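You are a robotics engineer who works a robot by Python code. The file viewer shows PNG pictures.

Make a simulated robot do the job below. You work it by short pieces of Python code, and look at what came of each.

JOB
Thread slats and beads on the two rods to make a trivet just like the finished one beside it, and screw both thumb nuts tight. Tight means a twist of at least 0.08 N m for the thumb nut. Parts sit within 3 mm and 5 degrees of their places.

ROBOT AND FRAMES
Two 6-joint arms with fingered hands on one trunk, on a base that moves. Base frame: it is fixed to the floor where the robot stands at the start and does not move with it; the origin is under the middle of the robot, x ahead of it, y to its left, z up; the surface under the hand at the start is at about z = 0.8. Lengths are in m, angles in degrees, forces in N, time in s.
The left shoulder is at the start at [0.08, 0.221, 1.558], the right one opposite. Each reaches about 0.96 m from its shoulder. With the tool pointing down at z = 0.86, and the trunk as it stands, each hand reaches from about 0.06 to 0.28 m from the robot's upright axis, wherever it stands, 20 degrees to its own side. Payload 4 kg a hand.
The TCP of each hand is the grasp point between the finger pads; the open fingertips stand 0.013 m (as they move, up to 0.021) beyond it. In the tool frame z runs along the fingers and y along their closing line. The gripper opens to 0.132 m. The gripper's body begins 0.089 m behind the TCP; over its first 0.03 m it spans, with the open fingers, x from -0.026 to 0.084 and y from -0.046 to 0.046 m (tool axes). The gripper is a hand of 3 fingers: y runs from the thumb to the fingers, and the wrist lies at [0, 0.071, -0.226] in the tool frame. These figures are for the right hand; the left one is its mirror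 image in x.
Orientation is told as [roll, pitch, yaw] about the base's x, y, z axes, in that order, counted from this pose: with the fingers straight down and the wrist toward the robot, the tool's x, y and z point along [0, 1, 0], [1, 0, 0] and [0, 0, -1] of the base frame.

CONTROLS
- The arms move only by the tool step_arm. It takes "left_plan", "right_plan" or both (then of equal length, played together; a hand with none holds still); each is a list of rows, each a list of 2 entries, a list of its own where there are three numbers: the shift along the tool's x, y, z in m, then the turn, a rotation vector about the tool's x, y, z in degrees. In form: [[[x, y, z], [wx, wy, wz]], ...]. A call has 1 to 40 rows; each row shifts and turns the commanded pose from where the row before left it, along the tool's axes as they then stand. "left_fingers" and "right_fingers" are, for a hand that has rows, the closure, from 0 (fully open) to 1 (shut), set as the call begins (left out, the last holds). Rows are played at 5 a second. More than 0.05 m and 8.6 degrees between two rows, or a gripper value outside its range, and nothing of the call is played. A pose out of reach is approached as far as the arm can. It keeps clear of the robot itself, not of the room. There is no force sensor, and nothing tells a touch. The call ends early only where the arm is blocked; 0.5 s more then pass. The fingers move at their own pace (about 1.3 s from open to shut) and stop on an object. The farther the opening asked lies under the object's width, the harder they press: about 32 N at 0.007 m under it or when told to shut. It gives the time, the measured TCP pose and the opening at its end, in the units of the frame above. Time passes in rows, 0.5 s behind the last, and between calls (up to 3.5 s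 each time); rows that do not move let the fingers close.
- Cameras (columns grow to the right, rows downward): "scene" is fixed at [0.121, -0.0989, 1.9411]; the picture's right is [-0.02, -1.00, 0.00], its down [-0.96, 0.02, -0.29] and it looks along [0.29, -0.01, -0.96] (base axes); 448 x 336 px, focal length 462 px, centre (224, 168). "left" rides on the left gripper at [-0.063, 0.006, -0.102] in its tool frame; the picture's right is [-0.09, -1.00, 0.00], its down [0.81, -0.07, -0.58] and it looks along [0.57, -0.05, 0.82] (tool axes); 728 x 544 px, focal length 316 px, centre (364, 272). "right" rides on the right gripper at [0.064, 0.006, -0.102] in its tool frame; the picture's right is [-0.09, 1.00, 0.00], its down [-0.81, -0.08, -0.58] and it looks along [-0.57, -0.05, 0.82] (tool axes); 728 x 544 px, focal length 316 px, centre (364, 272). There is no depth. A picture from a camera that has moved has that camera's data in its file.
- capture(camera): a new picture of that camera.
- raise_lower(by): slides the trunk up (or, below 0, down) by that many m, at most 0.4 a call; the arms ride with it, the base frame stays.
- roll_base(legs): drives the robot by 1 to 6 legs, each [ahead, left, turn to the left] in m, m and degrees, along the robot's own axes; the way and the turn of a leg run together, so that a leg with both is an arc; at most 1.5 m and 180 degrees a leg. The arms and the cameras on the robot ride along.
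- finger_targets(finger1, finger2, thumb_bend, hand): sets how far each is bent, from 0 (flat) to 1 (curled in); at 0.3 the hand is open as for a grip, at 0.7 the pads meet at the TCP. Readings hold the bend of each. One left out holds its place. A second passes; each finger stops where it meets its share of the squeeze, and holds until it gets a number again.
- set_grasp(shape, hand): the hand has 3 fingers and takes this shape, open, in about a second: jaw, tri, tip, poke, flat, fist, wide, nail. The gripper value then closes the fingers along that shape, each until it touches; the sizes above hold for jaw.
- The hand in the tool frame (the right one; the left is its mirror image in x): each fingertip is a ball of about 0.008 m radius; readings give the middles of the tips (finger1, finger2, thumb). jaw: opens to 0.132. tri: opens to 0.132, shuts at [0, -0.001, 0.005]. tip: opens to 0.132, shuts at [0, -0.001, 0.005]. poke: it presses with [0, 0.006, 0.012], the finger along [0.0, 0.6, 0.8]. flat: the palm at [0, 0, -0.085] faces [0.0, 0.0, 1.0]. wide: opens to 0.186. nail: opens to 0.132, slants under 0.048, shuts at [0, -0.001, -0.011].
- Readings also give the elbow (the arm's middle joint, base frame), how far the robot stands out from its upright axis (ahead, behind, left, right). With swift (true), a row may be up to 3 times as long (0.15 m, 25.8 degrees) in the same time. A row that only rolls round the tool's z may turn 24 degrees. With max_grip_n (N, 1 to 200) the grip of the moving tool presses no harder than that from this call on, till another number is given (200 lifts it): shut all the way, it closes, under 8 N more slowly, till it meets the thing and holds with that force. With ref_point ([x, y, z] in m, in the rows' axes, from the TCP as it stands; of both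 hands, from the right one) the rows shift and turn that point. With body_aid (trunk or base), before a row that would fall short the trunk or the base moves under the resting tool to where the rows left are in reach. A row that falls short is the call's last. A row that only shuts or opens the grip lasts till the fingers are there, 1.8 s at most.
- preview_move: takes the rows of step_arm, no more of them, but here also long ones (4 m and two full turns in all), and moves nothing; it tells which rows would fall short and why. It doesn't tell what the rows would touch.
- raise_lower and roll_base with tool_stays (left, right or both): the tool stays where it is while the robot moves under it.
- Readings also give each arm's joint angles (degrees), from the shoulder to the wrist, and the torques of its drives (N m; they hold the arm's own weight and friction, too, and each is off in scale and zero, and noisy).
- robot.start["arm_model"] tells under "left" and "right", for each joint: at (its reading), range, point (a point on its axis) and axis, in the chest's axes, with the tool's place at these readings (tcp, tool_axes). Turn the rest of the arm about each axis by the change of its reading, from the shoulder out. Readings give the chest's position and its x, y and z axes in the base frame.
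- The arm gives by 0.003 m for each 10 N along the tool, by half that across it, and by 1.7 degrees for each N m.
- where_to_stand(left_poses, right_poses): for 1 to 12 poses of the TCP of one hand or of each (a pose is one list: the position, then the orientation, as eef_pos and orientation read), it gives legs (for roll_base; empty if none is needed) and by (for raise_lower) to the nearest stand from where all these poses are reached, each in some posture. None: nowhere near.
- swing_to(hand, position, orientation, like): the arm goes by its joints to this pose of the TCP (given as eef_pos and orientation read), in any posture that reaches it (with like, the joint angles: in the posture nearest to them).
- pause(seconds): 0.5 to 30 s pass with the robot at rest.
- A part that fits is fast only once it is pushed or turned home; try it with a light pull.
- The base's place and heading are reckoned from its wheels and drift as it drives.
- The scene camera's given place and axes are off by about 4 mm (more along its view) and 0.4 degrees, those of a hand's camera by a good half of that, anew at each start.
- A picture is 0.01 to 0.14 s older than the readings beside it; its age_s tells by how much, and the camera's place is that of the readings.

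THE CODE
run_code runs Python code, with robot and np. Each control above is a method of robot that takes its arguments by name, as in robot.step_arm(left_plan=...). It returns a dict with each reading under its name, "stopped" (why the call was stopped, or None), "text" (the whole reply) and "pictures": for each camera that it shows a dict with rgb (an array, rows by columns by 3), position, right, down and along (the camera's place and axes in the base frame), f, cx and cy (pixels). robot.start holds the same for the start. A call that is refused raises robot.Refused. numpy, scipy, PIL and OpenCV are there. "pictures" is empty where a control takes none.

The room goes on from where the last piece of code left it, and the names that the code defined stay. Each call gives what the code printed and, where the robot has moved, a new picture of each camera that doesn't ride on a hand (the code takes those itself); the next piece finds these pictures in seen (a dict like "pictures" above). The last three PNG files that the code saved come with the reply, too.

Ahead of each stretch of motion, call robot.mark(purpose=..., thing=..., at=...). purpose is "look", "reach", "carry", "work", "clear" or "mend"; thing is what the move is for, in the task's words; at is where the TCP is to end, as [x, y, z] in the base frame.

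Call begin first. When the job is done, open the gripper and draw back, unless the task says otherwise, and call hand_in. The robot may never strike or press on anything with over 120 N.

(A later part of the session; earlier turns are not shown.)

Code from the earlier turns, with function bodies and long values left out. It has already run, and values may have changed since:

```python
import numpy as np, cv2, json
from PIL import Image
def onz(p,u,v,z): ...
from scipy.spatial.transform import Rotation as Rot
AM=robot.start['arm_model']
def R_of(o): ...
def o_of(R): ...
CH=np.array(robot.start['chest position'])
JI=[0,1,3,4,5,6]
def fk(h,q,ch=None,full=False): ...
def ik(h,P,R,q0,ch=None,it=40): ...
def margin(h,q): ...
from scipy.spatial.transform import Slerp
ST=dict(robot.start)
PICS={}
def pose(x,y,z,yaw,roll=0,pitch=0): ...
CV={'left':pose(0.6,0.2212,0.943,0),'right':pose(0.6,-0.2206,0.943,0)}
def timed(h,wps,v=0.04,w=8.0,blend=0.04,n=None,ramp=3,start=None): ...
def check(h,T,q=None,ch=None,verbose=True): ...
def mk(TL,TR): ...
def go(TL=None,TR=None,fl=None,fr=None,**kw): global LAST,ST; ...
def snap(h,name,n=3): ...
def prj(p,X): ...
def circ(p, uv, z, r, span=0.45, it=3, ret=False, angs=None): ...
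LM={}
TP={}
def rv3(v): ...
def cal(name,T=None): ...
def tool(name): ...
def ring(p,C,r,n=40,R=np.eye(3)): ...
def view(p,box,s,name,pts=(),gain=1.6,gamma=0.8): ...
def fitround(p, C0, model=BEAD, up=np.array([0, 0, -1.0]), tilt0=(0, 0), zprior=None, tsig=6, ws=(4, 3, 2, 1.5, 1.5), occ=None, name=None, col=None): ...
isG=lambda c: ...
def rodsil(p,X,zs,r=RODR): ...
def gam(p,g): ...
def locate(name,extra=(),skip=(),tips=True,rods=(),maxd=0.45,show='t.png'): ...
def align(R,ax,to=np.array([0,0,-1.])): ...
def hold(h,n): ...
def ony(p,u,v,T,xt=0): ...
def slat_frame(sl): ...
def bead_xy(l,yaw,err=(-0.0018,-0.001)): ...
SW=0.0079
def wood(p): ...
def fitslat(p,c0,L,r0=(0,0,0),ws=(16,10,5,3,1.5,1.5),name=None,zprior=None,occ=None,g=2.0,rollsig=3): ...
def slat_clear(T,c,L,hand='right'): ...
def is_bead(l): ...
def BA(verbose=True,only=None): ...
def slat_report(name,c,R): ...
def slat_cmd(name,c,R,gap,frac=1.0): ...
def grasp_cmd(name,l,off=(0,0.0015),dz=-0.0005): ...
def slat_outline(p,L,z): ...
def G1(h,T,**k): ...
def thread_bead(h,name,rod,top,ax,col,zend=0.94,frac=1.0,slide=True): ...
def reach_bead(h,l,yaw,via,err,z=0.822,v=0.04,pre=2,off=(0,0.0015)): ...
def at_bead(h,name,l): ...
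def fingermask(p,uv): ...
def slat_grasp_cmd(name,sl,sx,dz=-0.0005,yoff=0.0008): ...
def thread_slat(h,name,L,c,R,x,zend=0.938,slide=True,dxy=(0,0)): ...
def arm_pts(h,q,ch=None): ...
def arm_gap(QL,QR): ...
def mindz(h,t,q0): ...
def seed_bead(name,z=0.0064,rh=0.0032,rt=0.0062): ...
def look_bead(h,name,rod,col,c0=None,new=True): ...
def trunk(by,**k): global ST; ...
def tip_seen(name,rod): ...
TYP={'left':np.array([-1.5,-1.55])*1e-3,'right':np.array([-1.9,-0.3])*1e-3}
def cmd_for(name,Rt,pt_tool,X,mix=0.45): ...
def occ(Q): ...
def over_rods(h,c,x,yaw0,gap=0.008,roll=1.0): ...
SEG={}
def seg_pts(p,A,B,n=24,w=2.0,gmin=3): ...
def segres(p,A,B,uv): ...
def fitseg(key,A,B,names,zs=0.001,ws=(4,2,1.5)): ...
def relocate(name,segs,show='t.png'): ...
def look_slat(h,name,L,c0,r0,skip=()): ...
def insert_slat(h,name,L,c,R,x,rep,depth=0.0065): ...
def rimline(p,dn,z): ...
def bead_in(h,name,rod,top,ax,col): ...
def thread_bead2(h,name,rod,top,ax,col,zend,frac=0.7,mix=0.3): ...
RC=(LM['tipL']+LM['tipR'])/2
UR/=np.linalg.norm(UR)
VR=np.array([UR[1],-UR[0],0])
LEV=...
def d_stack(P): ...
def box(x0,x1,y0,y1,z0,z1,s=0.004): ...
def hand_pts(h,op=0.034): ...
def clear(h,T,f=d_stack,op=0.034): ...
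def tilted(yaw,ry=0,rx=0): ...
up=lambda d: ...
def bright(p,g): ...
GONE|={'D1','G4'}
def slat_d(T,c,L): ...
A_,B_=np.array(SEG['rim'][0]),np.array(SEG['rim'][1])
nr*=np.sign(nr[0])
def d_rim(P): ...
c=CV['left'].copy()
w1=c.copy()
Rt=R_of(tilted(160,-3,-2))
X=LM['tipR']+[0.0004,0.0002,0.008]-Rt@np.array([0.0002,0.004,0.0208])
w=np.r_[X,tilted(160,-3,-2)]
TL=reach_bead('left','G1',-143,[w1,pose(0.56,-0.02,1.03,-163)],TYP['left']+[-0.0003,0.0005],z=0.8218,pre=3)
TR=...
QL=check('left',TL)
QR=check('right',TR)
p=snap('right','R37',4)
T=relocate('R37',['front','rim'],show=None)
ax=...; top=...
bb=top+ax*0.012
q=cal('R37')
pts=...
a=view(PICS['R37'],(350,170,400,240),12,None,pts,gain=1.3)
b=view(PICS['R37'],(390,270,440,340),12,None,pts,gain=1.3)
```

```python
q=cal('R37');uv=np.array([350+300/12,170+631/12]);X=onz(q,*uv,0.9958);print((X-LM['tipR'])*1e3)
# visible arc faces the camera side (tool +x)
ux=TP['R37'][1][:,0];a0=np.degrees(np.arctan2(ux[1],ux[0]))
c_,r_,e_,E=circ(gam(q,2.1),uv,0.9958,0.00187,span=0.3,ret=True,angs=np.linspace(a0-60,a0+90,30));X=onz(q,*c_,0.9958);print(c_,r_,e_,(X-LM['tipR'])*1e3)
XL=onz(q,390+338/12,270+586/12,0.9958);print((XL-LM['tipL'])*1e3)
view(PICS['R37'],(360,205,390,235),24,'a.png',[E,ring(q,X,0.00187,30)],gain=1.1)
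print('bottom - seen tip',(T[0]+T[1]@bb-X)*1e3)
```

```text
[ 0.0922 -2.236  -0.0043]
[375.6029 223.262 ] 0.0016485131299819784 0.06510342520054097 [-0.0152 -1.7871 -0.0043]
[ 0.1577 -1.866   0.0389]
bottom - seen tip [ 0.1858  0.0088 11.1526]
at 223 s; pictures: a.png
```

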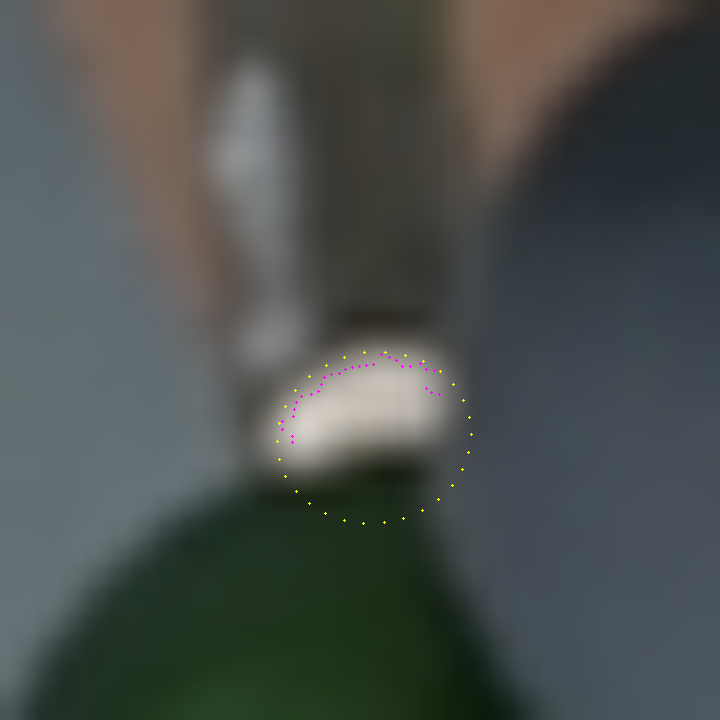

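```python
TP['R37']=(TP['R37'][0]+[-0.00005,0.00185,0],TP['R37'][1]);q=cal('R37')
e0=RC-UR*0.0698;e0[2]=0.96
def fitseg(q,A,B,w=4):
    for k in range(2):
        E=seg_pts(q,A,B);P=np.array([onz(q,*e,A[2]) for e in E]);u=(B-A)/np.linalg.norm(B-A);n=np.array([u[1],-u[0],0]);d=np.median((P-A)@n);A=A+n*d;B=B+n*d
        print(len(E),round(d*1e3,2),np.std((P-A)@n).round(5))
    return A,B,E
S1=fitseg(q,e0-VR*0.005,e0+VR*0.005);S2=fitseg(q,e0+VR*SW+UR*0.003,e0+VR*SW+UR*0.04)
view(PICS['R37'],(310,100,420,240),8,'a.png',[S1[2],S2[2]],gain=1.3)
```

```text
24 -0.02 4e-05
24 0.0 4e-05
24 -0.29 5e-05
24 -0.04 6e-05
at 223 s; pictures: a.png
```

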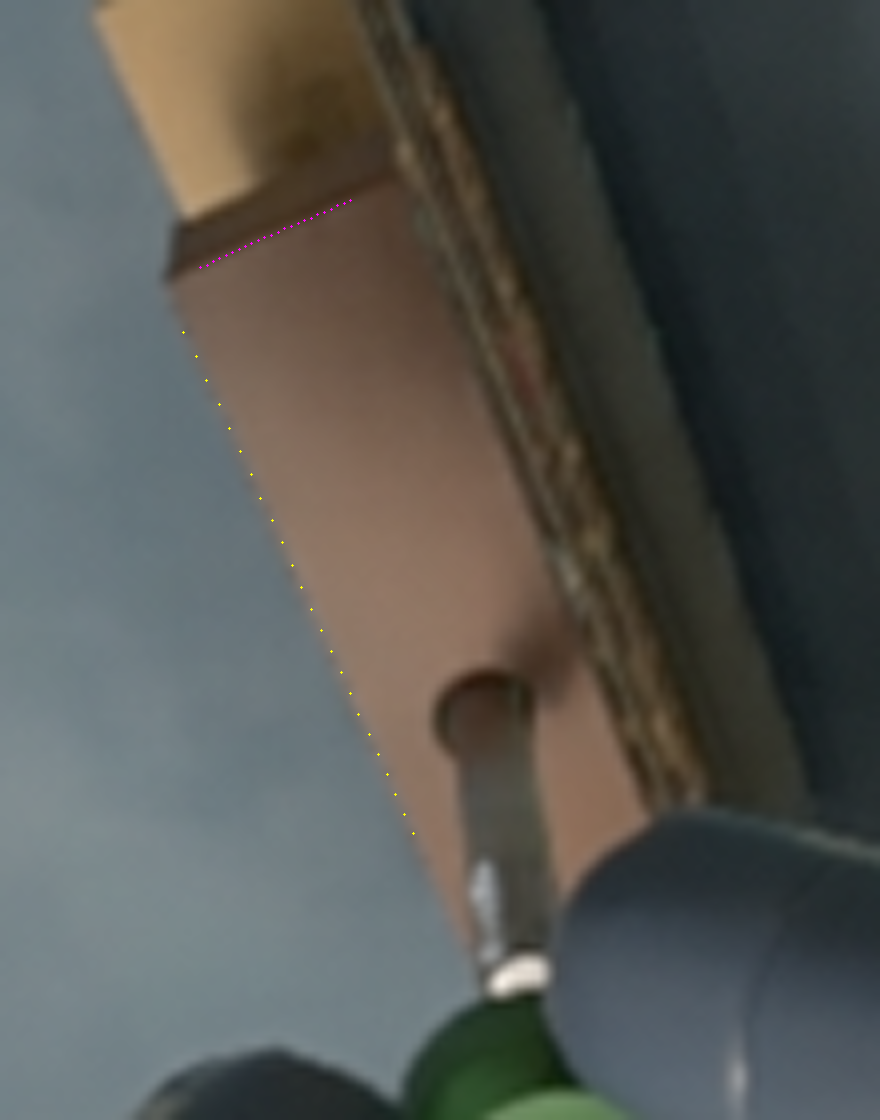

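```python
SEG['de']=S1[:2];SEG['ds']=S2[:2]
T=TP['R37'];Rt=align(T[1],ax);Rt=Slerp([0,1],Rot.from_matrix([T[1],Rt]))(0.7).as_matrix()
w1=cmd_for('R37',Rt,bb,LM['tipR']+[0,0,0.003],0.1);print(w1-CV['right'])
TR=timed('right',[w1],v=0.003,w=2,ramp=1,n=6)
cL=CV['left'].copy();cL[:3]+=R_of(cL[3:])@[0.0004,0.0007,0]
go(np.repeat(cL[None],len(TR),0),TR,fl=1.0,max_grip_n=6)
def loc2(name,segs,rods=(),skip=('tipL','tipR')):
    locate(name,skip=skip,show=None,rods=rods)
    for k in range(3): T=relocate(name,segs,show=None)
    return T
p=snap('right','R38',4);T=loc2('R38',['front','rim','de','ds']);tip_seen('R38','tipL')
isG2=lambda c:isG(c)|(c.sum(-1)>420)
top,ax,tl=fitround(gam(tool('R38'),2.1),top,col=isG2,tilt0=(3,1),name='c.png',ws=(3,2,1.5,1.5))
bb=top+ax*0.012;print('bottom - tip',(T[0]+T[1]@bb-LM['tipR'])*1e3,'axis',T[1]@ax)
q=cal('R38');A,B,C=rodsil(q,LM['tipR'],np.linspace(0.96,0.9958,20))
view(p,(340,150,420,270),8,'a.png',[A,B,ring(q,LM['tipR']*[1,1,0]+[0,0,0.96],0.0035,30)],gain=1.3)
p=snap('left','L38',4);view(p,(310,180,430,290),6,'b.png',gain=1.8);print(ST['left_bend'])
```

```text
[ 0.0004  0.0002 -0.0082  1.8501 -1.2876 -0.0902]
left cmd [   0.6784    0.0999    0.8218    0.        0.     -143.    ] err mm [-0.9  0.4  0.3] deg [0. 0. 0.] w 0.007 q [-16.8, 31.7, 0.0, 49.6, -36.6, -60.5, -113.6]
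right cmd [  0.4673  -0.1975   1.0162  -1.1512  -3.2867 159.9621] err mm [-1.3 -2.   3.2] deg [-0.  -0.2  0. ] w 0.0043 q [-6.4, 0.1, 0.0, 128.9, -14.7, -94.4, -158.8]
t 224.9 chest [0.0041, 0.0003, 1.4384] stopped None
R38 []  d [0. 0. 0. 0. 0. 0.] sd [0.5 0.5 0.5] true-cmd [-1.11 -1.58  2.82] [ 0.01 -0.23  0.  ]
R38 relocated {'front': (12, 0.05), 'rim': (14, 0.01), 'de': (18, -0.05), 'ds': (24, 0.21)} sd [0.17 0.15 0.24] true-cmd [-1.62 -1.97  2.05] [ 0.   -0.29 -0.02]
R38 relocated {'front': (12, 0.06), 'rim': (13, 0.01), 'de': (22, -0.04), 'ds': (24, 0.2)} sd [0.18 0.15 0.24] true-cmd [-1.67 -1.98  2.01] [ 0.   -0.3  -0.02]
R38 relocated {'front': (12, 0.07), 'rim': (13, 0.01), 'de': (23, -0.04), 'ds': (24, 0.21)} sd [0.18 0.15 0.24] true-cmd [-1.68 -1.99  2.01] [ 0.   -0.3  -0.02]
tip pred [422.9476 331.7462] seen [423.3146 331.9151] 0.0018 0.12 [-0.1415  0.2327]
top [0.33 4.56 7.32] tilt [3.7 1. ] bottom [ 0.53  3.79 19.29] med 0.59 n 184
bottom - tip [ 0.7593 -0.6651  3.3221] axis [ 0.0134  0.0006 -0.9999]
[0.68, 0.68, 0.68]
at 225 s; pictures: scene, c.png, a.png, b.png
```

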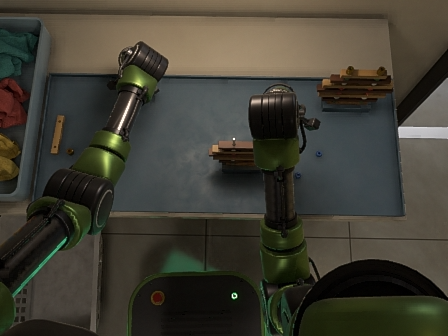

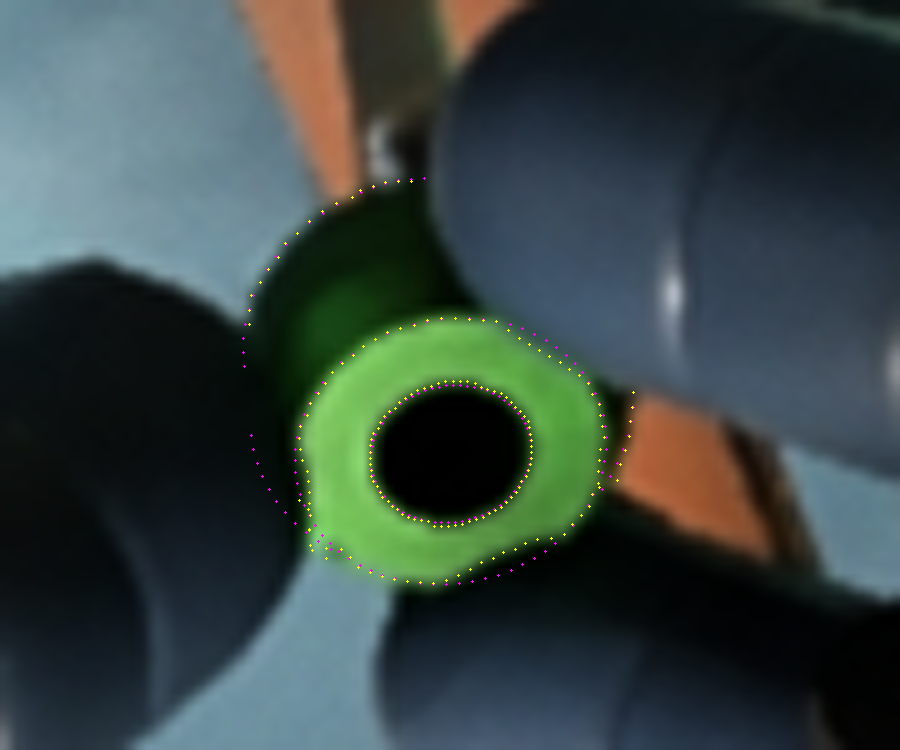

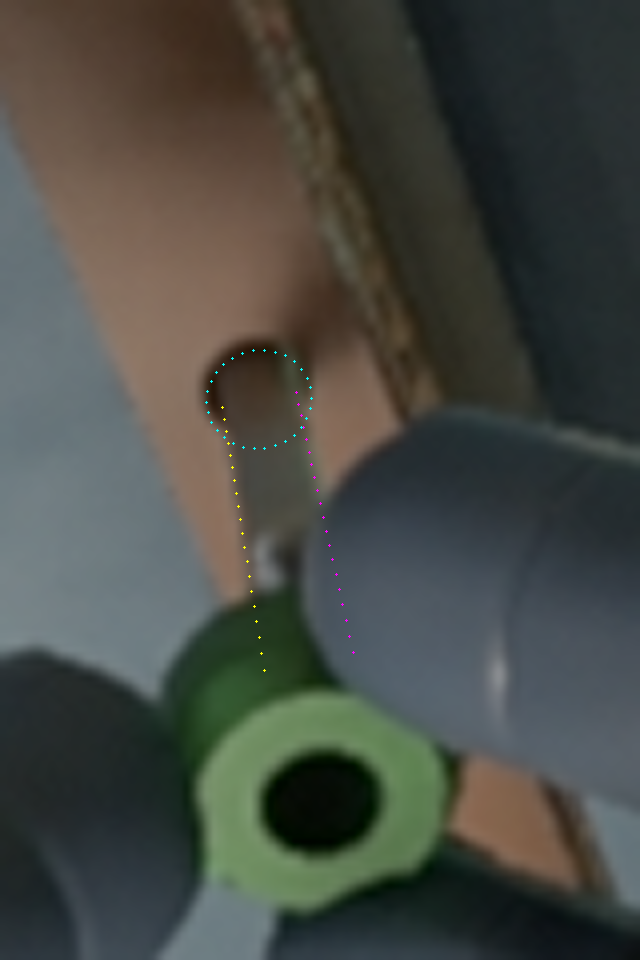

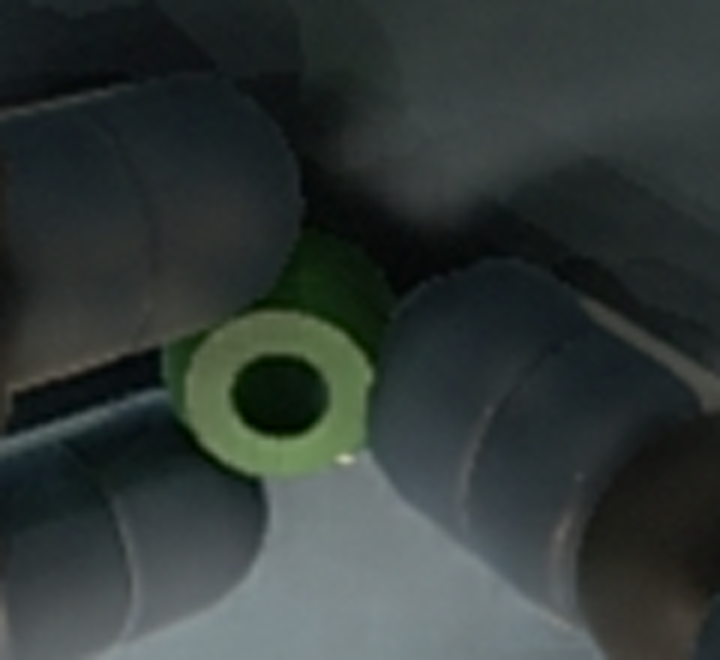

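```python
SEGS=['front','rim','de','ds']
w1=CV['right'].copy();w1[:3]+=[-0.0007,0.0005,-0.001];w2=w1.copy();w2[2]-=0.0088
G1('right',timed('right',[w1,w2],v=0.0022,blend=0.0005,ramp=1))
def bead_in(h,name,rod,top,ax,col):
    p=snap(h,name);T2=loc2(name,SEGS)
    t2,a2,_=fitround(gam(tool(name),2.1),top,tilt0=np.degrees([-ax[1],ax[0]]),col=col,ws=(3,2,1.5,1.5))
    u0=prj(tool(name),top);u1=prj(tool(name),t2);d=(T2[0]+T2[1]@(t2+a2*0.012)-LM[rod])*1e3
    print('bottom-tip',d,'shift px',u1-u0,'turn',np.degrees(np.linalg.norm(a2-ax)))
    view(p,(310,180,430,290),6,'b.png',gain=1.3)
    return not(d[2]>-3.3 or np.linalg.norm(u1-u0)>1.6 or np.degrees(np.linalg.norm(a2-ax))>4)
if bead_in('right','R39','tipR',top,ax,isG2):
    c=CV['right'].copy();c[2]=0.9805;G1('right',timed('right',[c],v=0.012))
    p=snap('right','R39d',2);view(p,(290,150,460,330),4,'c.png',gain=1.3)
```

```text
right cmd [  0.4666  -0.197    1.0064  -1.1512  -3.2867 159.9621] err mm [-1.2 -3.4  1.2] deg [-0.  -0.2 -0.1] w 0.0043 q [-6.5, -0.9, 0.0, 128.0, -14.7, -92.6, -158.2]
t 226.5 chest [0.0039, 0.0002, 1.4385] stopped None
R39 []  d [0. 0. 0. 0. 0. 0.] sd [0.5 0.5 0.5] true-cmd [-1.53 -2.86  1.17] [ 0.02 -0.21 -0.02]
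R39 relocated {'front': (12, -0.01), 'rim': (12, 0.04), 'de': (12, 0.05), 'ds': (22, 0.1)} sd [0.16 0.15 0.21] true-cmd [-1.81 -1.98  1.37] [ 0.03 -0.26 -0.03]
R39 relocated {'front': (12, 0.06), 'rim': (12, 0.05), 'de': (12, 0.07), 'ds': (23, 0.11)} sd [0.16 0.15 0.21] true-cmd [-1.83 -1.95  1.39] [ 0.03 -0.26 -0.02]
R39 relocated {'front': (12, 0.06), 'rim': (12, 0.05), 'de': (12, 0.07), 'ds': (23, 0.14)} sd [0.16 0.15 0.21] true-cmd [-1.83 -1.95  1.39] [ 0.03 -0.26 -0.02]
top [0.27 4.63 7.24] tilt [ 3.4 -0.1] bottom [ 0.24  3.92 19.21] med 0.74 n 184
bottom-tip [-0.1269  0.1888 -6.9954] shift px [0.1727 0.2215] turn 1.1408797097109415
right cmd [  0.4666  -0.197    0.9805  -1.1512  -3.2867 159.9621] err mm [-0.6 -1.8  1.8] deg [-0.  -0.2  0. ] w 0.0031 q [-6.5, -2.9, 0.0, 125.3, -14.8, -88.1, -157.0]
t 228.0 chest [0.0039, 0.0002, 1.4385] stopped None
at 228 s; pictures: scene, b.png, c.png
```

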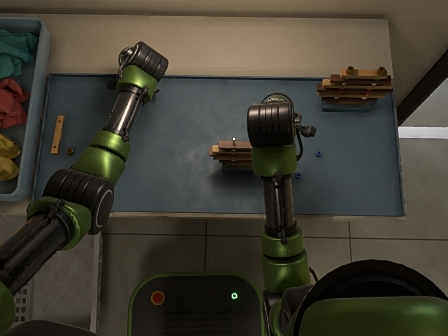

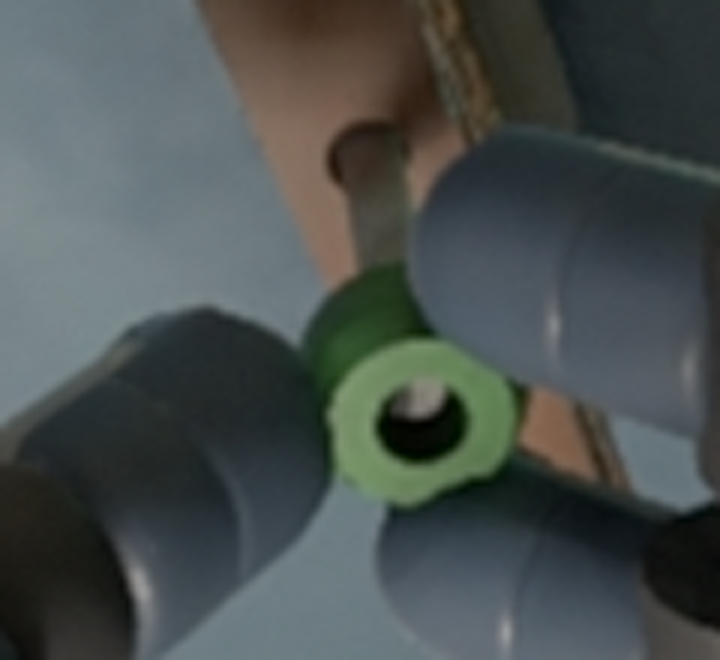

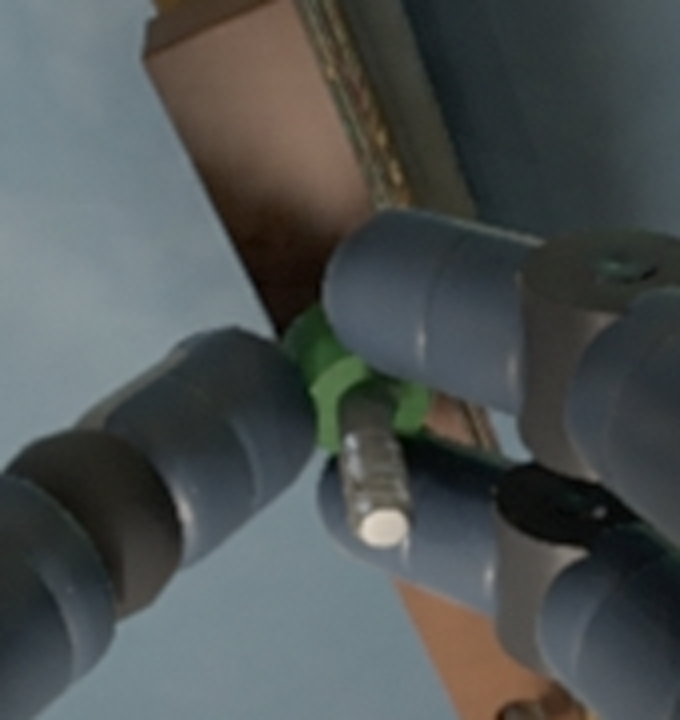

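```python
print(CH,[np.array(AM['right']['range'])[j].tolist() for j in JI])
def yawrange(h,P,dx,dy,dz,y0,mg=4,elb=8,tl=(0,0)):
    sg=1 if h=='right' else -1;ch=CH+[dx,dy,dz];az=np.degrees(np.arctan2(P[1]-dy+sg*0.221,P[0]-dx-0.08));rel=(y0-az+180)%360-180
    q0=ik(h,np.array(P),R_of([0,0,y0]),np.array([-sg*az,38,0,55,-35*np.sin(np.radians(rel))*sg,-85,-rel*sg*0.95]),ch)
    if q0 is None or margin(h,q0)<mg: return None
    out=[]
    for st in(-5,5):
        q=q0;y=y0
        while True:
            q2=ik(h,np.array(P),R_of([0,0,y+st]),q,ch)
            if q2 is None or margin(h,q2)<mg or q2[3]<elb: break
            q=q2;y+=st
        out.append(y)
    return out
P=[0.4603,-0.1973,1.005]
for dx in (0,-0.05,-0.1,-0.15,-0.2,-0.22,-0.24,-0.26,-0.28,-0.3):
    print(dx,[yawrange('right',P,dx,0,dz,y0) for dz in(0.029,0) for y0 in (130,-120)])
```

```text
[0.0064 0.0004 1.5577] [[-107.0, 107.0], [-66.0, 124.0], [2.0, 147.0], [-164.0, 164.0], [-115.0, 115.0], [-172.0, 172.0]]
0 [[85, 170], [-165, -75], [90, 170], [-165, -85]]
-0.05 [[80, 170], [-165, -75], [85, 170], [-165, -80]]
-0.1 [[75, 170], [-165, -70], [80, 170], [-165, -75]]
-0.15 [[60, 170], [-165, -55], [70, 170], [-165, -65]]
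-0.2 [[55, 170], [-165, -50], [35, 170], [-165, -30]]
-0.22 [[75, 170], [-165, -70], [60, 170], [-165, -55]]
-0.24 [[90, 170], [-165, -90], [80, 170], [-165, -75]]
-0.26 [[110, 170], [-170, -105], [95, 170], [-165, -90]]
-0.28 [[125, 170], [-170, -120], [110, 170], [-165, -110]]
-0.3 [None, None, [130, 170], None]
at 228 s; pictures: none, as the robot has not moved
```

```python
for dz in (0.029,0,-0.03):
  for dx in (-0.15,-0.16,-0.17,-0.175,-0.18,-0.185,-0.19,-0.2,-0.21):
    q=ik('right',np.array(P),R_of([0,0,3]),np.array([-3,60,0,30,0,-115,0.]),CH+[dx,0,dz])
    print(dz,dx,None if q is None else q.round(0),yawrange('right',P,dx,0,dz,130,2,5))
for y in range(170,-170,-20):
    rel=y;q=ik('right',np.array(P),R_of([0,0,y]),np.array([0,50,0,45,-35*np.sin(np.radians(rel)),-85,-rel*0.95]),CH+[-0.175,0,0.029]);print(y,None if q is None else q.round(0))
```

```text
0.029 -0.15 [  -3.   40.    0.   41.   -0. -121.   -1.] [55, 175]
0.029 -0.16 [  -3.   43.    0.   35.   -0. -118.   -1.] [50, 175]
0.029 -0.17 [  -2.   48.    0.   26.   -0. -114.   -1.] [35, 175]
0.029 -0.175 [  -2.   52.    0.   18.   -0. -110.   -1.] [-170, 175]
0.029 -0.18 None [25, 175]
0.029 -0.185 None [35, 175]
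0.029 -0.19 None [45, 175]
0.029 -0.2 None [55, 175]
0.029 -0.21 None [65, 175]
0 -0.15 [  -3.   38.    0.   49.   -0. -127.   -1.] [65, 170]
0 -0.16 [  -3.   41.    0.   44.   -0. -125.   -1.] [65, 170]
0 -0.17 [  -2.   44.    0.   39.   -0. -122.   -1.] [60, 170]
0 -0.175 [  -2.   45.    0.   35.   -0. -121.   -1.] [60, 170]
0 -0.18 [  -2.   47.    0.   32.   -0. -119.   -1.] [55, 170]
0 -0.185 [  -2.   50.    0.   27.   -0. -117.   -1.] [50, 170]
0 -0.19 [  -2.   54.    0.   20.   -0. -113.   -1.] [45, 170]
0 -0.2 None [35, 170]
0 -0.21 None [50, 170]
-0.03 -0.15 [  -3.   37.    0.   55.   -0. -133.   -1.] [75, 170]
-0.03 -0.16 [  -3.   40.    0.   51.   -0. -131.   -1.] [75, 170]
-0.03 -0.17 [  -2.   42.    0.   47.   -0. -129.   -1.] [70, 170]
-0.03 -0.175 [  -2.   43.    0.   44.   -0. -128.   -1.] [70, 170]
-0.03 -0.18 [  -2.   45.    0.   42.   -0. -127.   -1.] [70, 170]
-0.03 -0.185 [  -2.   46.    0.   39.   -0. -125.   -1.] [65, 170]
-0.03 -0.19 [  -2.   48.    0.   35.   -0. -124.   -1.] [65, 170]
-0.03 -0.2 [  -2.   53.    0.   26.   -0. -119.   -1.] [60, 170]
-0.03 -0.21 None [50, 170]
170 [  -4.   16.    0.   79.  -11.  -57. -163.]
150 [  -7.   18.    0.   76.  -26.  -63. -138.]
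130 [  -9.   21.    0.   72.  -35.  -73. -117.]
110 [-10.  25.   0.  65. -39. -84. -98.]
90 [-10.  30.   0.  57. -39. -94. -81.]
70 [  -9.   36.    0.   48.  -35. -103.  -63.]
50 [  -7.   41.    0.   38.  -27. -109.  -45.]
30 [  -5.   47.    0.   28.  -17. -111.  -26.]
10 [  -3.   51.    0.   19.   -5. -110.   -7.]
-10 [  -1.   50.    0.   21.    8. -111.   11.]
-30 [   1.   45.    0.   31.   19. -111.   30.]
-50 [   3.   40.    0.   41.   30. -108.   49.]
-70 [   4.   34.    0.   51.   37. -101.   68.]
-90 [  5.  29.   0.  59.  40. -92.  85.]
-110 [  5.  24.   0.  67.  39. -81. 103.]
-130 [  3.  20.   0.  73.  33. -70. 122.]
-150 [  1.  18.   0.  77.  23. -61. 144.]
at 228 s; pictures: none, as the robot has not moved
```

```python
P_,R_,pts_,ax_=fk('right',np.array(ST['right_joint angles']),np.array(ST['chest position']),True);print('j7 axis in tool',R_.T@ax_[-1],'wrist',R_.T@(pts_[-1]-P_))
def yawrange(h,P,dx,dy,dz,y0,mg=4,elb=15,be=0):
    sg=1 if h=='right' else -1;ch=CH+[dx,dy,dz];az=np.degrees(np.arctan2(P[1]-dy+sg*0.221,P[0]-dx-0.08));rel=(y0-az+180)%360-180
    RR=lambda y:R_of([0,0,y])@rv3(np.radians([be,0,0]))
    q0=ik(h,np.array(P),RR(y0),np.array([-sg*az,38,0,55,-35*np.sin(np.radians(rel))*sg,-85,-rel*sg*0.95]),ch)
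    if q0 is None or margin(h,q0)<mg: return None
    out=[]
    for st in(-5,5):
        q=q0;y=y0
        while True:
            q2=ik(h,np.array(P),RR(y+st),q,ch)
            if q2 is None or margin(h,q2)<mg or q2[3]<elb: break
            q=q2;y+=st
        out.append(y)
    return out
for be in (0,-5,-10,-15,-20,-25,-30):
    print(be,[yawrange('right',P,dx,0,0.029,130,be=be) for dx in (0,-0.05,-0.1,-0.125,-0.15,-0.175,-0.2)])
print([k for k in PICS if k[0] not in 'LR'])
```

```text
j7 axis in tool [ 0.0001 -0.6428  0.7661] wrist [-0.      0.0257 -0.1721]
0 [[85, 170], [80, 170], [75, 170], [70, 170], [60, 170], [40, 170], [55, 170]]
-5 [[80, 170], [75, 170], [70, 170], [65, 170], [60, 170], [45, 170], [20, 170]]
-10 [[75, 170], [70, 170], [65, 170], [60, 170], [55, 170], [40, 170], [-165, 170]]
-15 [[70, 170], [65, 170], [60, 170], [55, 170], [45, 170], [35, 170], [-165, 170]]
-20 [[65, 170], [60, 170], [50, 170], [45, 170], [35, 170], [20, 170], [-165, 170]]
-25 [[50, 170], [45, 170], [35, 170], [25, 170], [-165, 170], [-165, 170], [-165, 170]]
-30 [[-160, 165], [-160, 165], [-160, 165], [-160, 165], [-160, 165], [-165, 165], [-160, 165]]
[]
at 228 s; pictures: none, as the robot has not moved
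```

```python
q=cal('R37');TLh=TP['L37']
W=lambda P:TLh[0]+np.asarray(P)@TLh[1].T
pal=np.array([[x,y,z] for x in(-0.028,0.028) for y in np.linspace(-0.046,0.046,12) for z in(-0.089,-0.138)])
axl=np.array([0,0.0257,-0.1721])+np.linspace(-0.05,0.08,14)[:,None]*np.array([0,0.643,-0.766])
ticks=np.array([[x,0,z] for x in np.arange(-0.08,0.061,0.01) for z in(-0.10,-0.12,-0.14,-0.16,-0.18)])
view(PICS['R37'],(260,335,400,544),6,'a.png',[prj(q,W(pal)),prj(q,W(axl)),prj(q,W(ticks))],gain=1.5)
print(TLh[1].T@(q['position']-TLh[0]))
```

```text
[ 0.151   0.4114 -0.3013]
at 228 s; pictures: a.png
```

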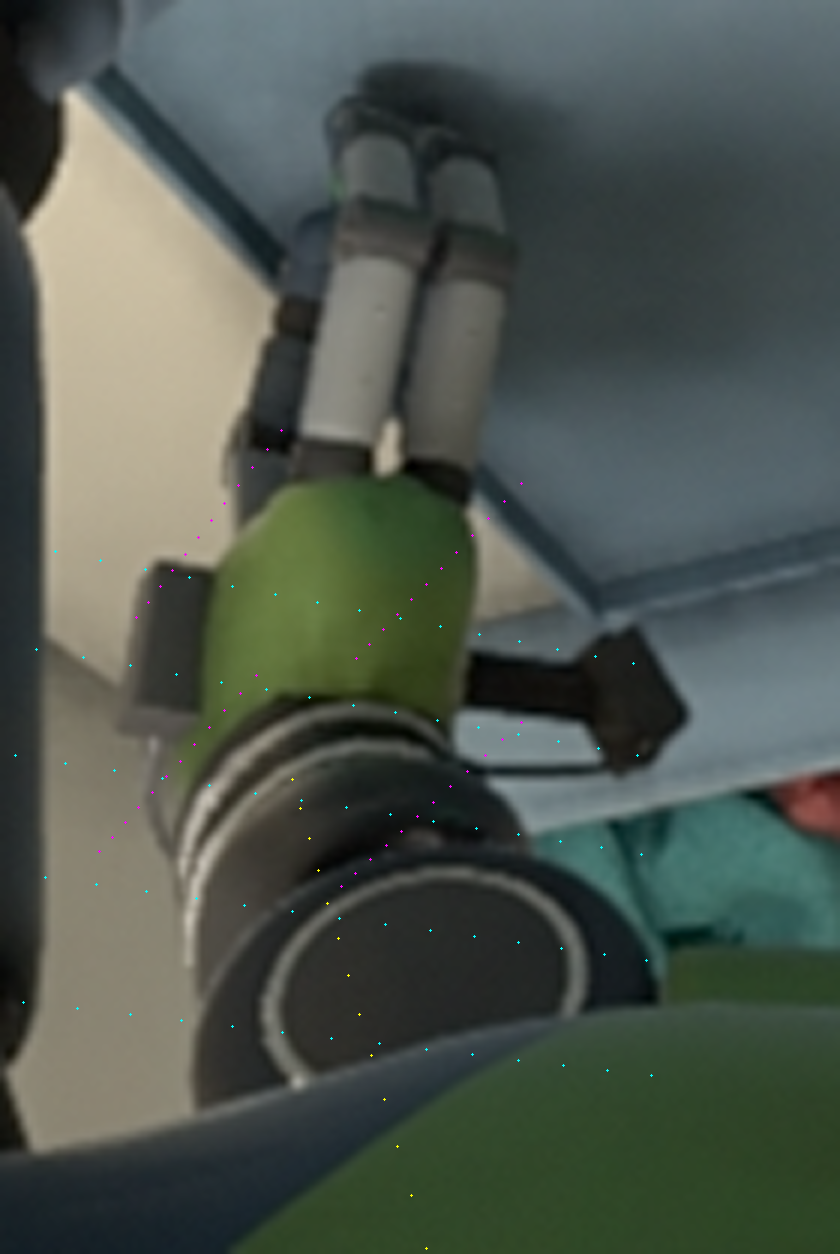

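```python
CHN=np.array(ST['chest position'])
def qpose(h,q,ch=None):
    P_,R=fk(h,q,CHN if ch is None else ch);return np.r_[P_,o_of(R)]
def retime(Ps,v=0.045,w=8.3,ramp=2,n=None):
    Rs=Rot.from_matrix([R_of(p[3:]) for p in Ps]);Ps=np.array(Ps)
    ds=np.maximum(np.linalg.norm(np.diff(Ps[:,:3],axis=0),axis=1)/v,np.degrees((Rs[:-1].inv()*Rs[1:]).magnitude())/w)+1e-9;s=np.r_[0,np.cumsum(ds)]
    def prof(N): k=np.arange(N); return np.minimum(1,np.minimum(k+1,N-k)/(ramp+0.5))
    N=1
    while prof(N).sum()<s[-1]: N+=1
    if n:N=max(N,n)
    u=np.cumsum(prof(N));u=(u/u[-1]*s[-1]).clip(0,s[-1]);Ri=Slerp(s,Rs)(u).as_matrix()
    return np.array([np.r_[[np.interp(a,s,Ps[:,j]) for j in range(3)],o_of(R)] for a,R in zip(u,Ri)])
def qpath(h,Q,n=200):
    # smooth joint path: B-spline-like corner cutting
    Q=np.array(Q,float)
    for k in range(5): Q=np.r_[Q[:1],np.stack([0.75*Q[:-1]+0.25*Q[1:],0.25*Q[:-1]+0.75*Q[1:]],1).reshape(-1,7),Q[-1:]]
    return Q
q0=ik('right',CV['right'][:3],R_of(CV['right'][3:]),np.array(ST['right_joint angles']),CHN)
c=CV['right'].copy();c[2]=1.05;qa=ik('right',c[:3],R_of(c[3:]),q0,CHN)
hov=pose(0.672,-0.503,1.07,-110)
q3=ik('right',hov[:3],R_of(hov[3:]),np.array([30,35,0,45,39,-80,80.]),CHN);print(q3.round(0))
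for z in (1.05,1.07,1.1): print(z,ik('right',np.array([0.672,-0.503,z]),R_of(hov[3:]),q3,CHN).round(0))
for dz in (-0.2,-0.24,-0.28,-0.32):
    q=ik('right',np.array([0.672,-0.503,0.825]),R_of(hov[3:]),q3,CH+[0,0,dz]);print(dz,None if q is None else q.round(0))
```

```text
[  31.   54.    0.   50.   41. -108.   90.]
1.05 [  31.   54.    0.   47.   41. -106.   88.]
1.07 [  31.   54.    0.   50.   41. -108.   90.]
1.1 [  31.   56.    0.   52.   42. -111.   93.]
-0.2 None
-0.24 [ 32.  57.   0.  24.  39. -90.  75.]
-0.28 [ 32.  53.   0.  37.  39. -98.  82.]
-0.32 [  32.   53.    0.   45.   40. -103.   86.]
at 228 s; pictures: none, as the robot has not moved
```

```python
MC=np.array([0.615,-0.429,0]);
def d_model(P):
    d=P-MC;a=np.abs(d@UR);b=np.abs(d@VR);out=[]
    for z0,z1,hl,hw in LEV[:6]+[(0.947,0.96,0.0698,SW),(0.972,0.985,0.0522,SW),(0.985,1.005,0.043,SW)]:
        out.append(np.linalg.norm(np.maximum(0,np.c_[a-hl,b-hw,np.maximum(z0-P[:,2],P[:,2]-z1)]),axis=1))
    return np.min(out,0)
_hp=hand_pts
def hand_pts(h,op=0.034):
    P,r=_hp(h,op);sg=1 if h=='right' else -1;b=box(-0.042,-0.028,-0.018,0.018,-0.132,-0.095)*[sg,1,1]
    return np.r_[P,b],np.r_[r,np.zeros(len(b))]
hov=pose(0.675,-0.505,1.045,-110);q3=ik('right',hov[:3],R_of(hov[3:]),q3,CHN)
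qm=np.array([20,22,0,102,2,-103,-50.]);qm2=np.array([31,47,0,66,32,-108,60.])
Q=qpath('right',[q0,qa+(qa-q0)*0.0,qm,qm2,q3])
Ps=[qpose('right',q) for q in Q];TR=retime(Ps);print(len(TR));print(TR.round(3))
print(clear('right',TR,d_model));print(clear('right',TR,op=0.029));print(clear('right',TR,lambda P:0.87-P[:,0]))
```

```text
37
[[   0.468   -0.197    0.998   -1.099   -3.261  159.927]
 [   0.472   -0.196    1.028   -2.632   -3.706  157.756]
 [   0.483   -0.193    1.035   -7.063   -5.338  151.364]
 [   0.496   -0.192    1.039  -11.214   -7.384  145.011]
 [   0.509   -0.192    1.043  -15.055   -9.805  138.706]
 [   0.524   -0.194    1.046  -18.564  -12.559  132.445]
 [   0.539   -0.197    1.049  -21.719  -15.602  126.214]
 [   0.555   -0.203    1.052  -24.498  -18.886  119.981]
 [   0.571   -0.211    1.056  -26.881  -22.368  113.713]
 [   0.587   -0.22     1.059  -28.845  -26.009  107.367]
 [   0.603   -0.232    1.063  -30.365  -29.819  100.917]
 [   0.618   -0.245    1.067  -31.377  -33.757   94.283]
 [   0.633   -0.259    1.071  -31.79   -37.768   87.354]
 [   0.648   -0.274    1.076  -31.487  -41.786   79.99 ]
 [   0.662   -0.291    1.08   -30.316  -45.726   72.011]
 [   0.674   -0.309    1.083  -28.086  -49.477   63.202]
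 [   0.686   -0.327    1.087  -24.587  -52.893   53.323]
 [   0.697   -0.346    1.09   -19.634  -55.787   42.161]
 [   0.706   -0.365    1.092  -13.191  -57.934   29.648]
 [   0.714   -0.385    1.094   -5.52   -59.103   16.017]
 [   0.72    -0.404    1.096    2.724  -59.12     1.888]
 [   0.725   -0.422    1.096   10.65   -57.933  -11.883]
 [   0.729   -0.439    1.096   17.479  -55.634  -24.554]
 [   0.732   -0.456    1.096   22.797  -52.405  -35.748]
 [   0.733   -0.47     1.095   26.528  -48.458  -45.438]
 [   0.733   -0.484    1.094   28.754  -44.027  -53.801]
 [   0.731   -0.496    1.092   29.694  -39.301  -61.119]
 [   0.728   -0.506    1.089   29.544  -34.415  -67.641]
 [   0.724   -0.515    1.086   28.485  -29.487  -73.601]
 [   0.718   -0.522    1.082   26.63   -24.609  -79.167]
 [   0.712   -0.527    1.079   24.058  -19.86   -84.469]
 [   0.705   -0.53     1.075   20.806  -15.31   -89.594]
 [   0.698   -0.529    1.07    16.887  -11.021  -94.587]
 [   0.691   -0.525    1.063   12.244   -7.022  -99.387]
 [   0.684   -0.517    1.053    6.937   -3.447 -104.091]
 [   0.678   -0.509    1.047    2.377   -1.041 -108.001]
 [   0.675   -0.505    1.045    0.      -0.    -110.   ]]
[175.9 186.8 182.1 173.9 164.8 154.9 144.6 133.7 122.5 111.1 100.2  89.9  80.7  72.7  65.9  60.4  57.3  56.6  58.5  61.7  65.3  69.2  73.4  77.8  82.3  86.6
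  90.5  93.9  97.   99.6  99.9  98.   92.9  84.1  73.2  65.   61.1]
[  8.1  20.7  25.4  30.6  39.   50.7  64.7  80.4  97.5 115.6 123.  127.9 134.5 142.  150.5 161.2 174.  188.5 203.3 218.  233.7 250.9 269.5 282.6 294.4 306.8
 315.4 321.3 327.8 333.9 338.4 342.1 345.  342.9 337.7 333.1 328.3]
[343.1 340.2 331.9 323.2 313.9 305.2 297.2 289.7 280.7 267.  250.7 232.4 214.7 198.1 182.6 168.6 156.  145.1 136.  128.6 123.  118.  113.  109.7 108.  108.3
 110.4 114.3 119.8 123.2 120.7 119.8 115.8 112.1 109.6 109.1 109.4]
at 228 s; pictures: none, as the robot has not moved
```

```python
c=CV['right'].copy();c1=c.copy();c1[2]+=0.012
Ps2=[c]+[np.r_[c[:2],z,c[3:]] for z in np.linspace(c[2],1.02,8)[1:]]+[p_ for p_ in Ps if p_[2]>1.022]
TR=np.r_[hold('right',2),retime(Ps2,v=0.04,w=8.5)];print(len(TR));print(TR[:7].round(3));print(clear('right',TR[:8],op=0.029))
Rt=R_of([0.3,-0.6,-172]);X=LM['tipL']+[0,0,0.009]-Rt@np.array([-0.0005,0.003,0.018]);X[:2]-=[-0.002,-0.0006];print(X)
TL=np.r_[hold('left',8),timed('left',[pose(0.676,0.098,0.87,-143),pose(0.58,0.02,1.0,-156),pose(0.485,-0.09,1.047,-170,0.3,-0.5),pose(X[0],X[1],1.043,-172,0.3,-0.6),pose(*X,-172,0.3,-0.6)],v=0.03,blend=[0.03,0.06,0.03,0.015])]
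QL=check('left',TL);QR=check('right',TR);print(arm_gap(QL,QR));print(clear('left',TL,op=0.005))
r=robot.preview_move(**mk(TL,TR));print(r['text'])
```

```text
39
[[  0.467  -0.197   0.98   -1.151  -3.287 159.962]
 [  0.467  -0.197   0.98   -1.151  -3.287 159.962]
 [  0.467  -0.197   0.996  -1.151  -3.287 159.962]
 [  0.47   -0.196   1.025  -1.895  -3.484 158.786]
 [  0.481  -0.193   1.035  -6.389  -5.055 152.36 ]
 [  0.494  -0.192   1.039 -10.604  -7.048 145.97 ]
 [  0.507  -0.192   1.042 -14.513  -9.428 139.629]]
[ 8.1  8.1  9.4 19.1 24.8 29.6 37.6 48.9]
[ 0.4685 -0.1267  1.0227]
left 25 rows; min margin 16.7 at 21 [ -44.   21.    0.  105.  -31.  -98. -138.] end [ -48.   21.    0.  101.  -32.  -96. -135.]
right 39 rows; min margin 8.0 at 32 [  30.   45.    0.   67.   30. -107.   52.] end [  31.   55.    0.   45.   41. -105.   87.]
[0.292 0.292 0.291 0.289 0.286 0.285 0.284 0.285 0.286 0.287 0.287 0.285 0.287 0.295 0.306 0.315 0.31  0.3   0.288 0.277 0.265 0.249 0.232 0.224 0.226 0.23
 0.233 0.235 0.238 0.239 0.241 0.244 0.246 0.249 0.252 0.255 0.257 0.259 0.261]
[172.4 172.4 172.4 172.4 172.4 172.4 172.4 172.4 175.4 181.9 188.4 189.6 175.  159.1 146.8 133.1 119.7 103.1  84.2  70.5  50.7  37.6  32.8  21.9  13.9]
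every row is in reach
left fingertips at the last pose, as now bent (base frame): [[0.453, -0.117, 1.018], [0.456, -0.141, 1.018], [0.477, -0.126, 1.019]]
right fingertips at the last pose, as now bent (base frame): [[0.681, -0.521, 1.042], [0.659, -0.51, 1.043], [0.676, -0.5, 1.044]]
at 228 s; pictures: scene
```

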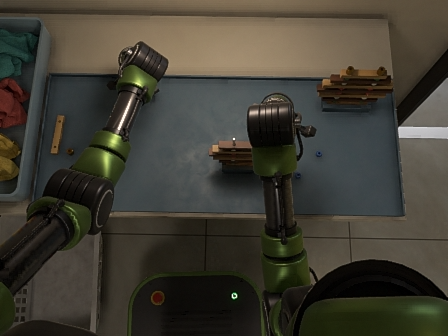

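```python
TR=np.r_[hold('right',1),TR];GONE.add('G1')
robot.mark(purpose='carry',thing='green bead',at=[0.467,-0.127,0.98])
go(TL,TR,fr=0.78)
p=snap('left','L39',4);view(p,(0,0,728,544),2,'a.png',gain=1.3)
p=snap('right','R40',6);view(p,(0,0,728,544),2,'b.png',gain=1.3)
```

```text
left cmd [   0.4685   -0.1267    1.0227    0.3      -0.6    -172.    ] err mm [-1.9 -1.  -0.8] deg [-0.3  0.2  0.3] w 0.0062 q [-48.2, 20.2, 0.0, 102.4, -31.8, -96.6, -134.5]
right cmd [   0.675    -0.505     1.045     0.0001   -0.0003 -110.0003] err mm [-1.8 -1.2  1.9] deg [-0.  -0.1 -0.1] w 0.029 q [31.8, 53.0, 0.0, 49.1, 41.0, -106.4, 88.7]
t 238.3 chest [0.0039, -0.0033, 1.4374] stopped None
at 238 s; pictures: scene, a.png, b.png
```

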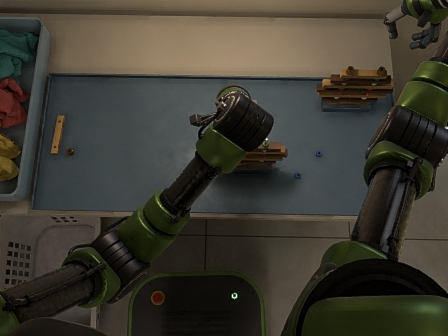

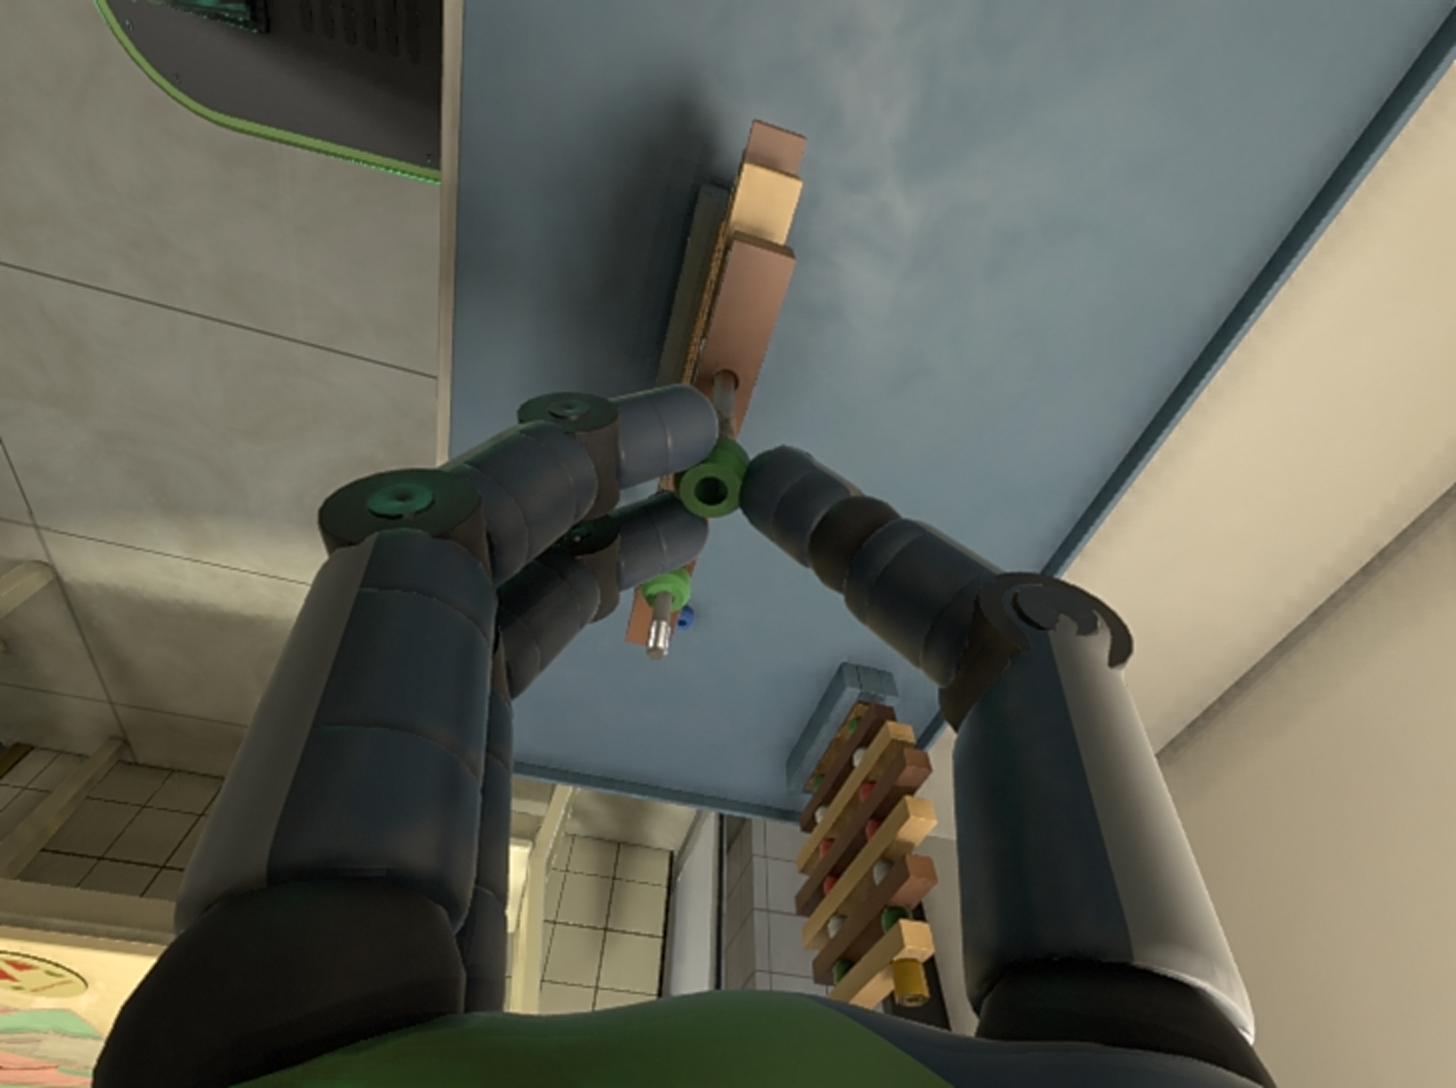

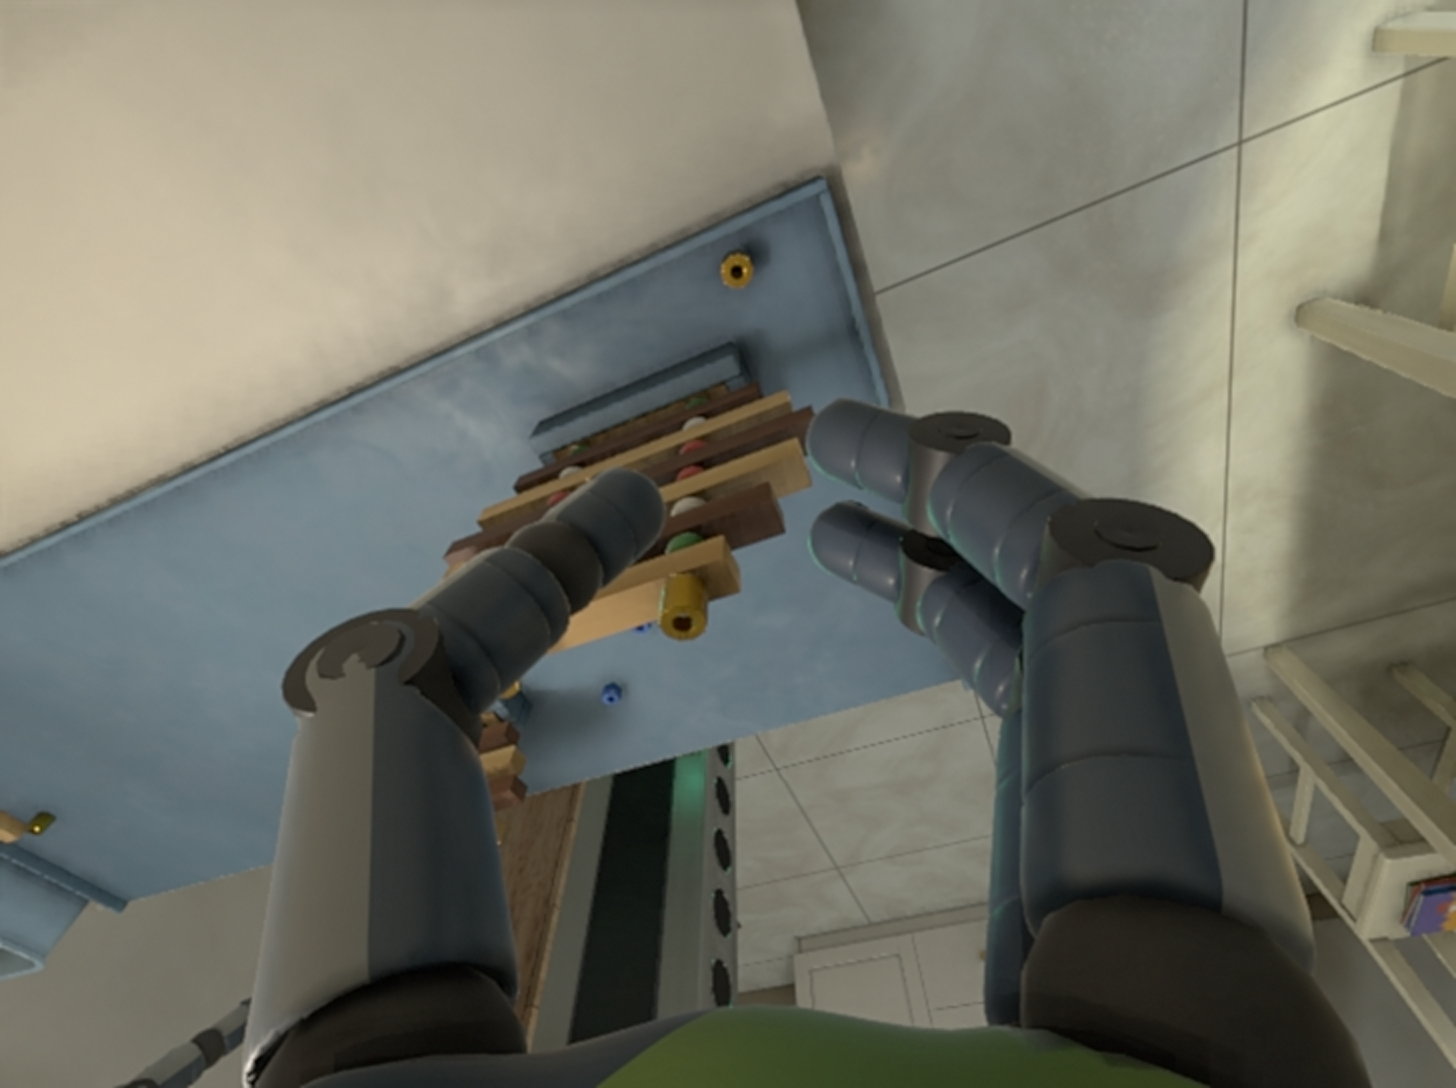

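```python
T=locate('L39',rods=[('tipL',0.963,0.983)],skip=('tipL',),show=None)
for k in range(2):T=relocate('L39',['front','rim','end','s1','s2'],show=None)
tip_seen('L39','tipR')
top,ax,tl=fitround(gam(bright(tool('L39'),1.6),1.8),seed_bead('L39'),col=isG,tilt0=(1,0),name='c.png',ws=(3,3,2,1.5,1.5))
bb=top+ax*0.012;print('bottom - tip',(T[0]+T[1]@bb-LM['tipL'])*1e3,'axis',T[1]@ax)
q=cal('L39');A,B,C=rodsil(q,LM['tipL'],np.linspace(0.96,0.9958,20))
view(PICS['L39'],(310,170,400,340),7,'a.png',[A,B,ring(q,LM['tipR'],0.00185,20),ring(q,LM['tipL'],0.00185,20)],gain=1.5)
```

```text
L39 tipL width 5.26 off [-0.4 -0.4 -0.2 -0.1 -0.1 -0.1 -0.5  0. ]
L39 ['B2', 'tipR'] max res 0.6 d [ 0.2 -0.2  0.4  0.1 -0.4 -0.1] sd [0.12 0.4  0.41] true-cmd [-2.32 -0.75 -0.13] [-0.27  0.22  0.27]
L39 relocated {'front': (12, -0.07), 'rim': (17, -0.04), 'end': (23, 0.12), 's1': (24, 0.31), 's2': (19, 0.56)} sd [0.1  0.17 0.18] true-cmd [-2.25 -0.66  0.02] [-0.25  0.2   0.19]
L39 relocated {'front': (12, -0.06), 'rim': (17, -0.04), 'end': (24, 0.14), 's1': (24, 0.29), 's2': (18, 0.59)} sd [0.1  0.17 0.18] true-cmd [-2.24 -0.66  0.03] [-0.25  0.2   0.19]
tip pred [327.8641 327.8579] seen [328.0347 327.7336] 0.00198 0.14 [0.0778 0.1225]
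top [-0.1   4.36  6.01] tilt [ 2.8 -0.9] bottom [-0.29  3.78 17.99] med 0.68 n 185
bottom - tip [-1.0389 -0.4638  9.0619] axis [ 0.0329  0.0111 -0.9994]
at 238 s; pictures: c.png, a.png
```

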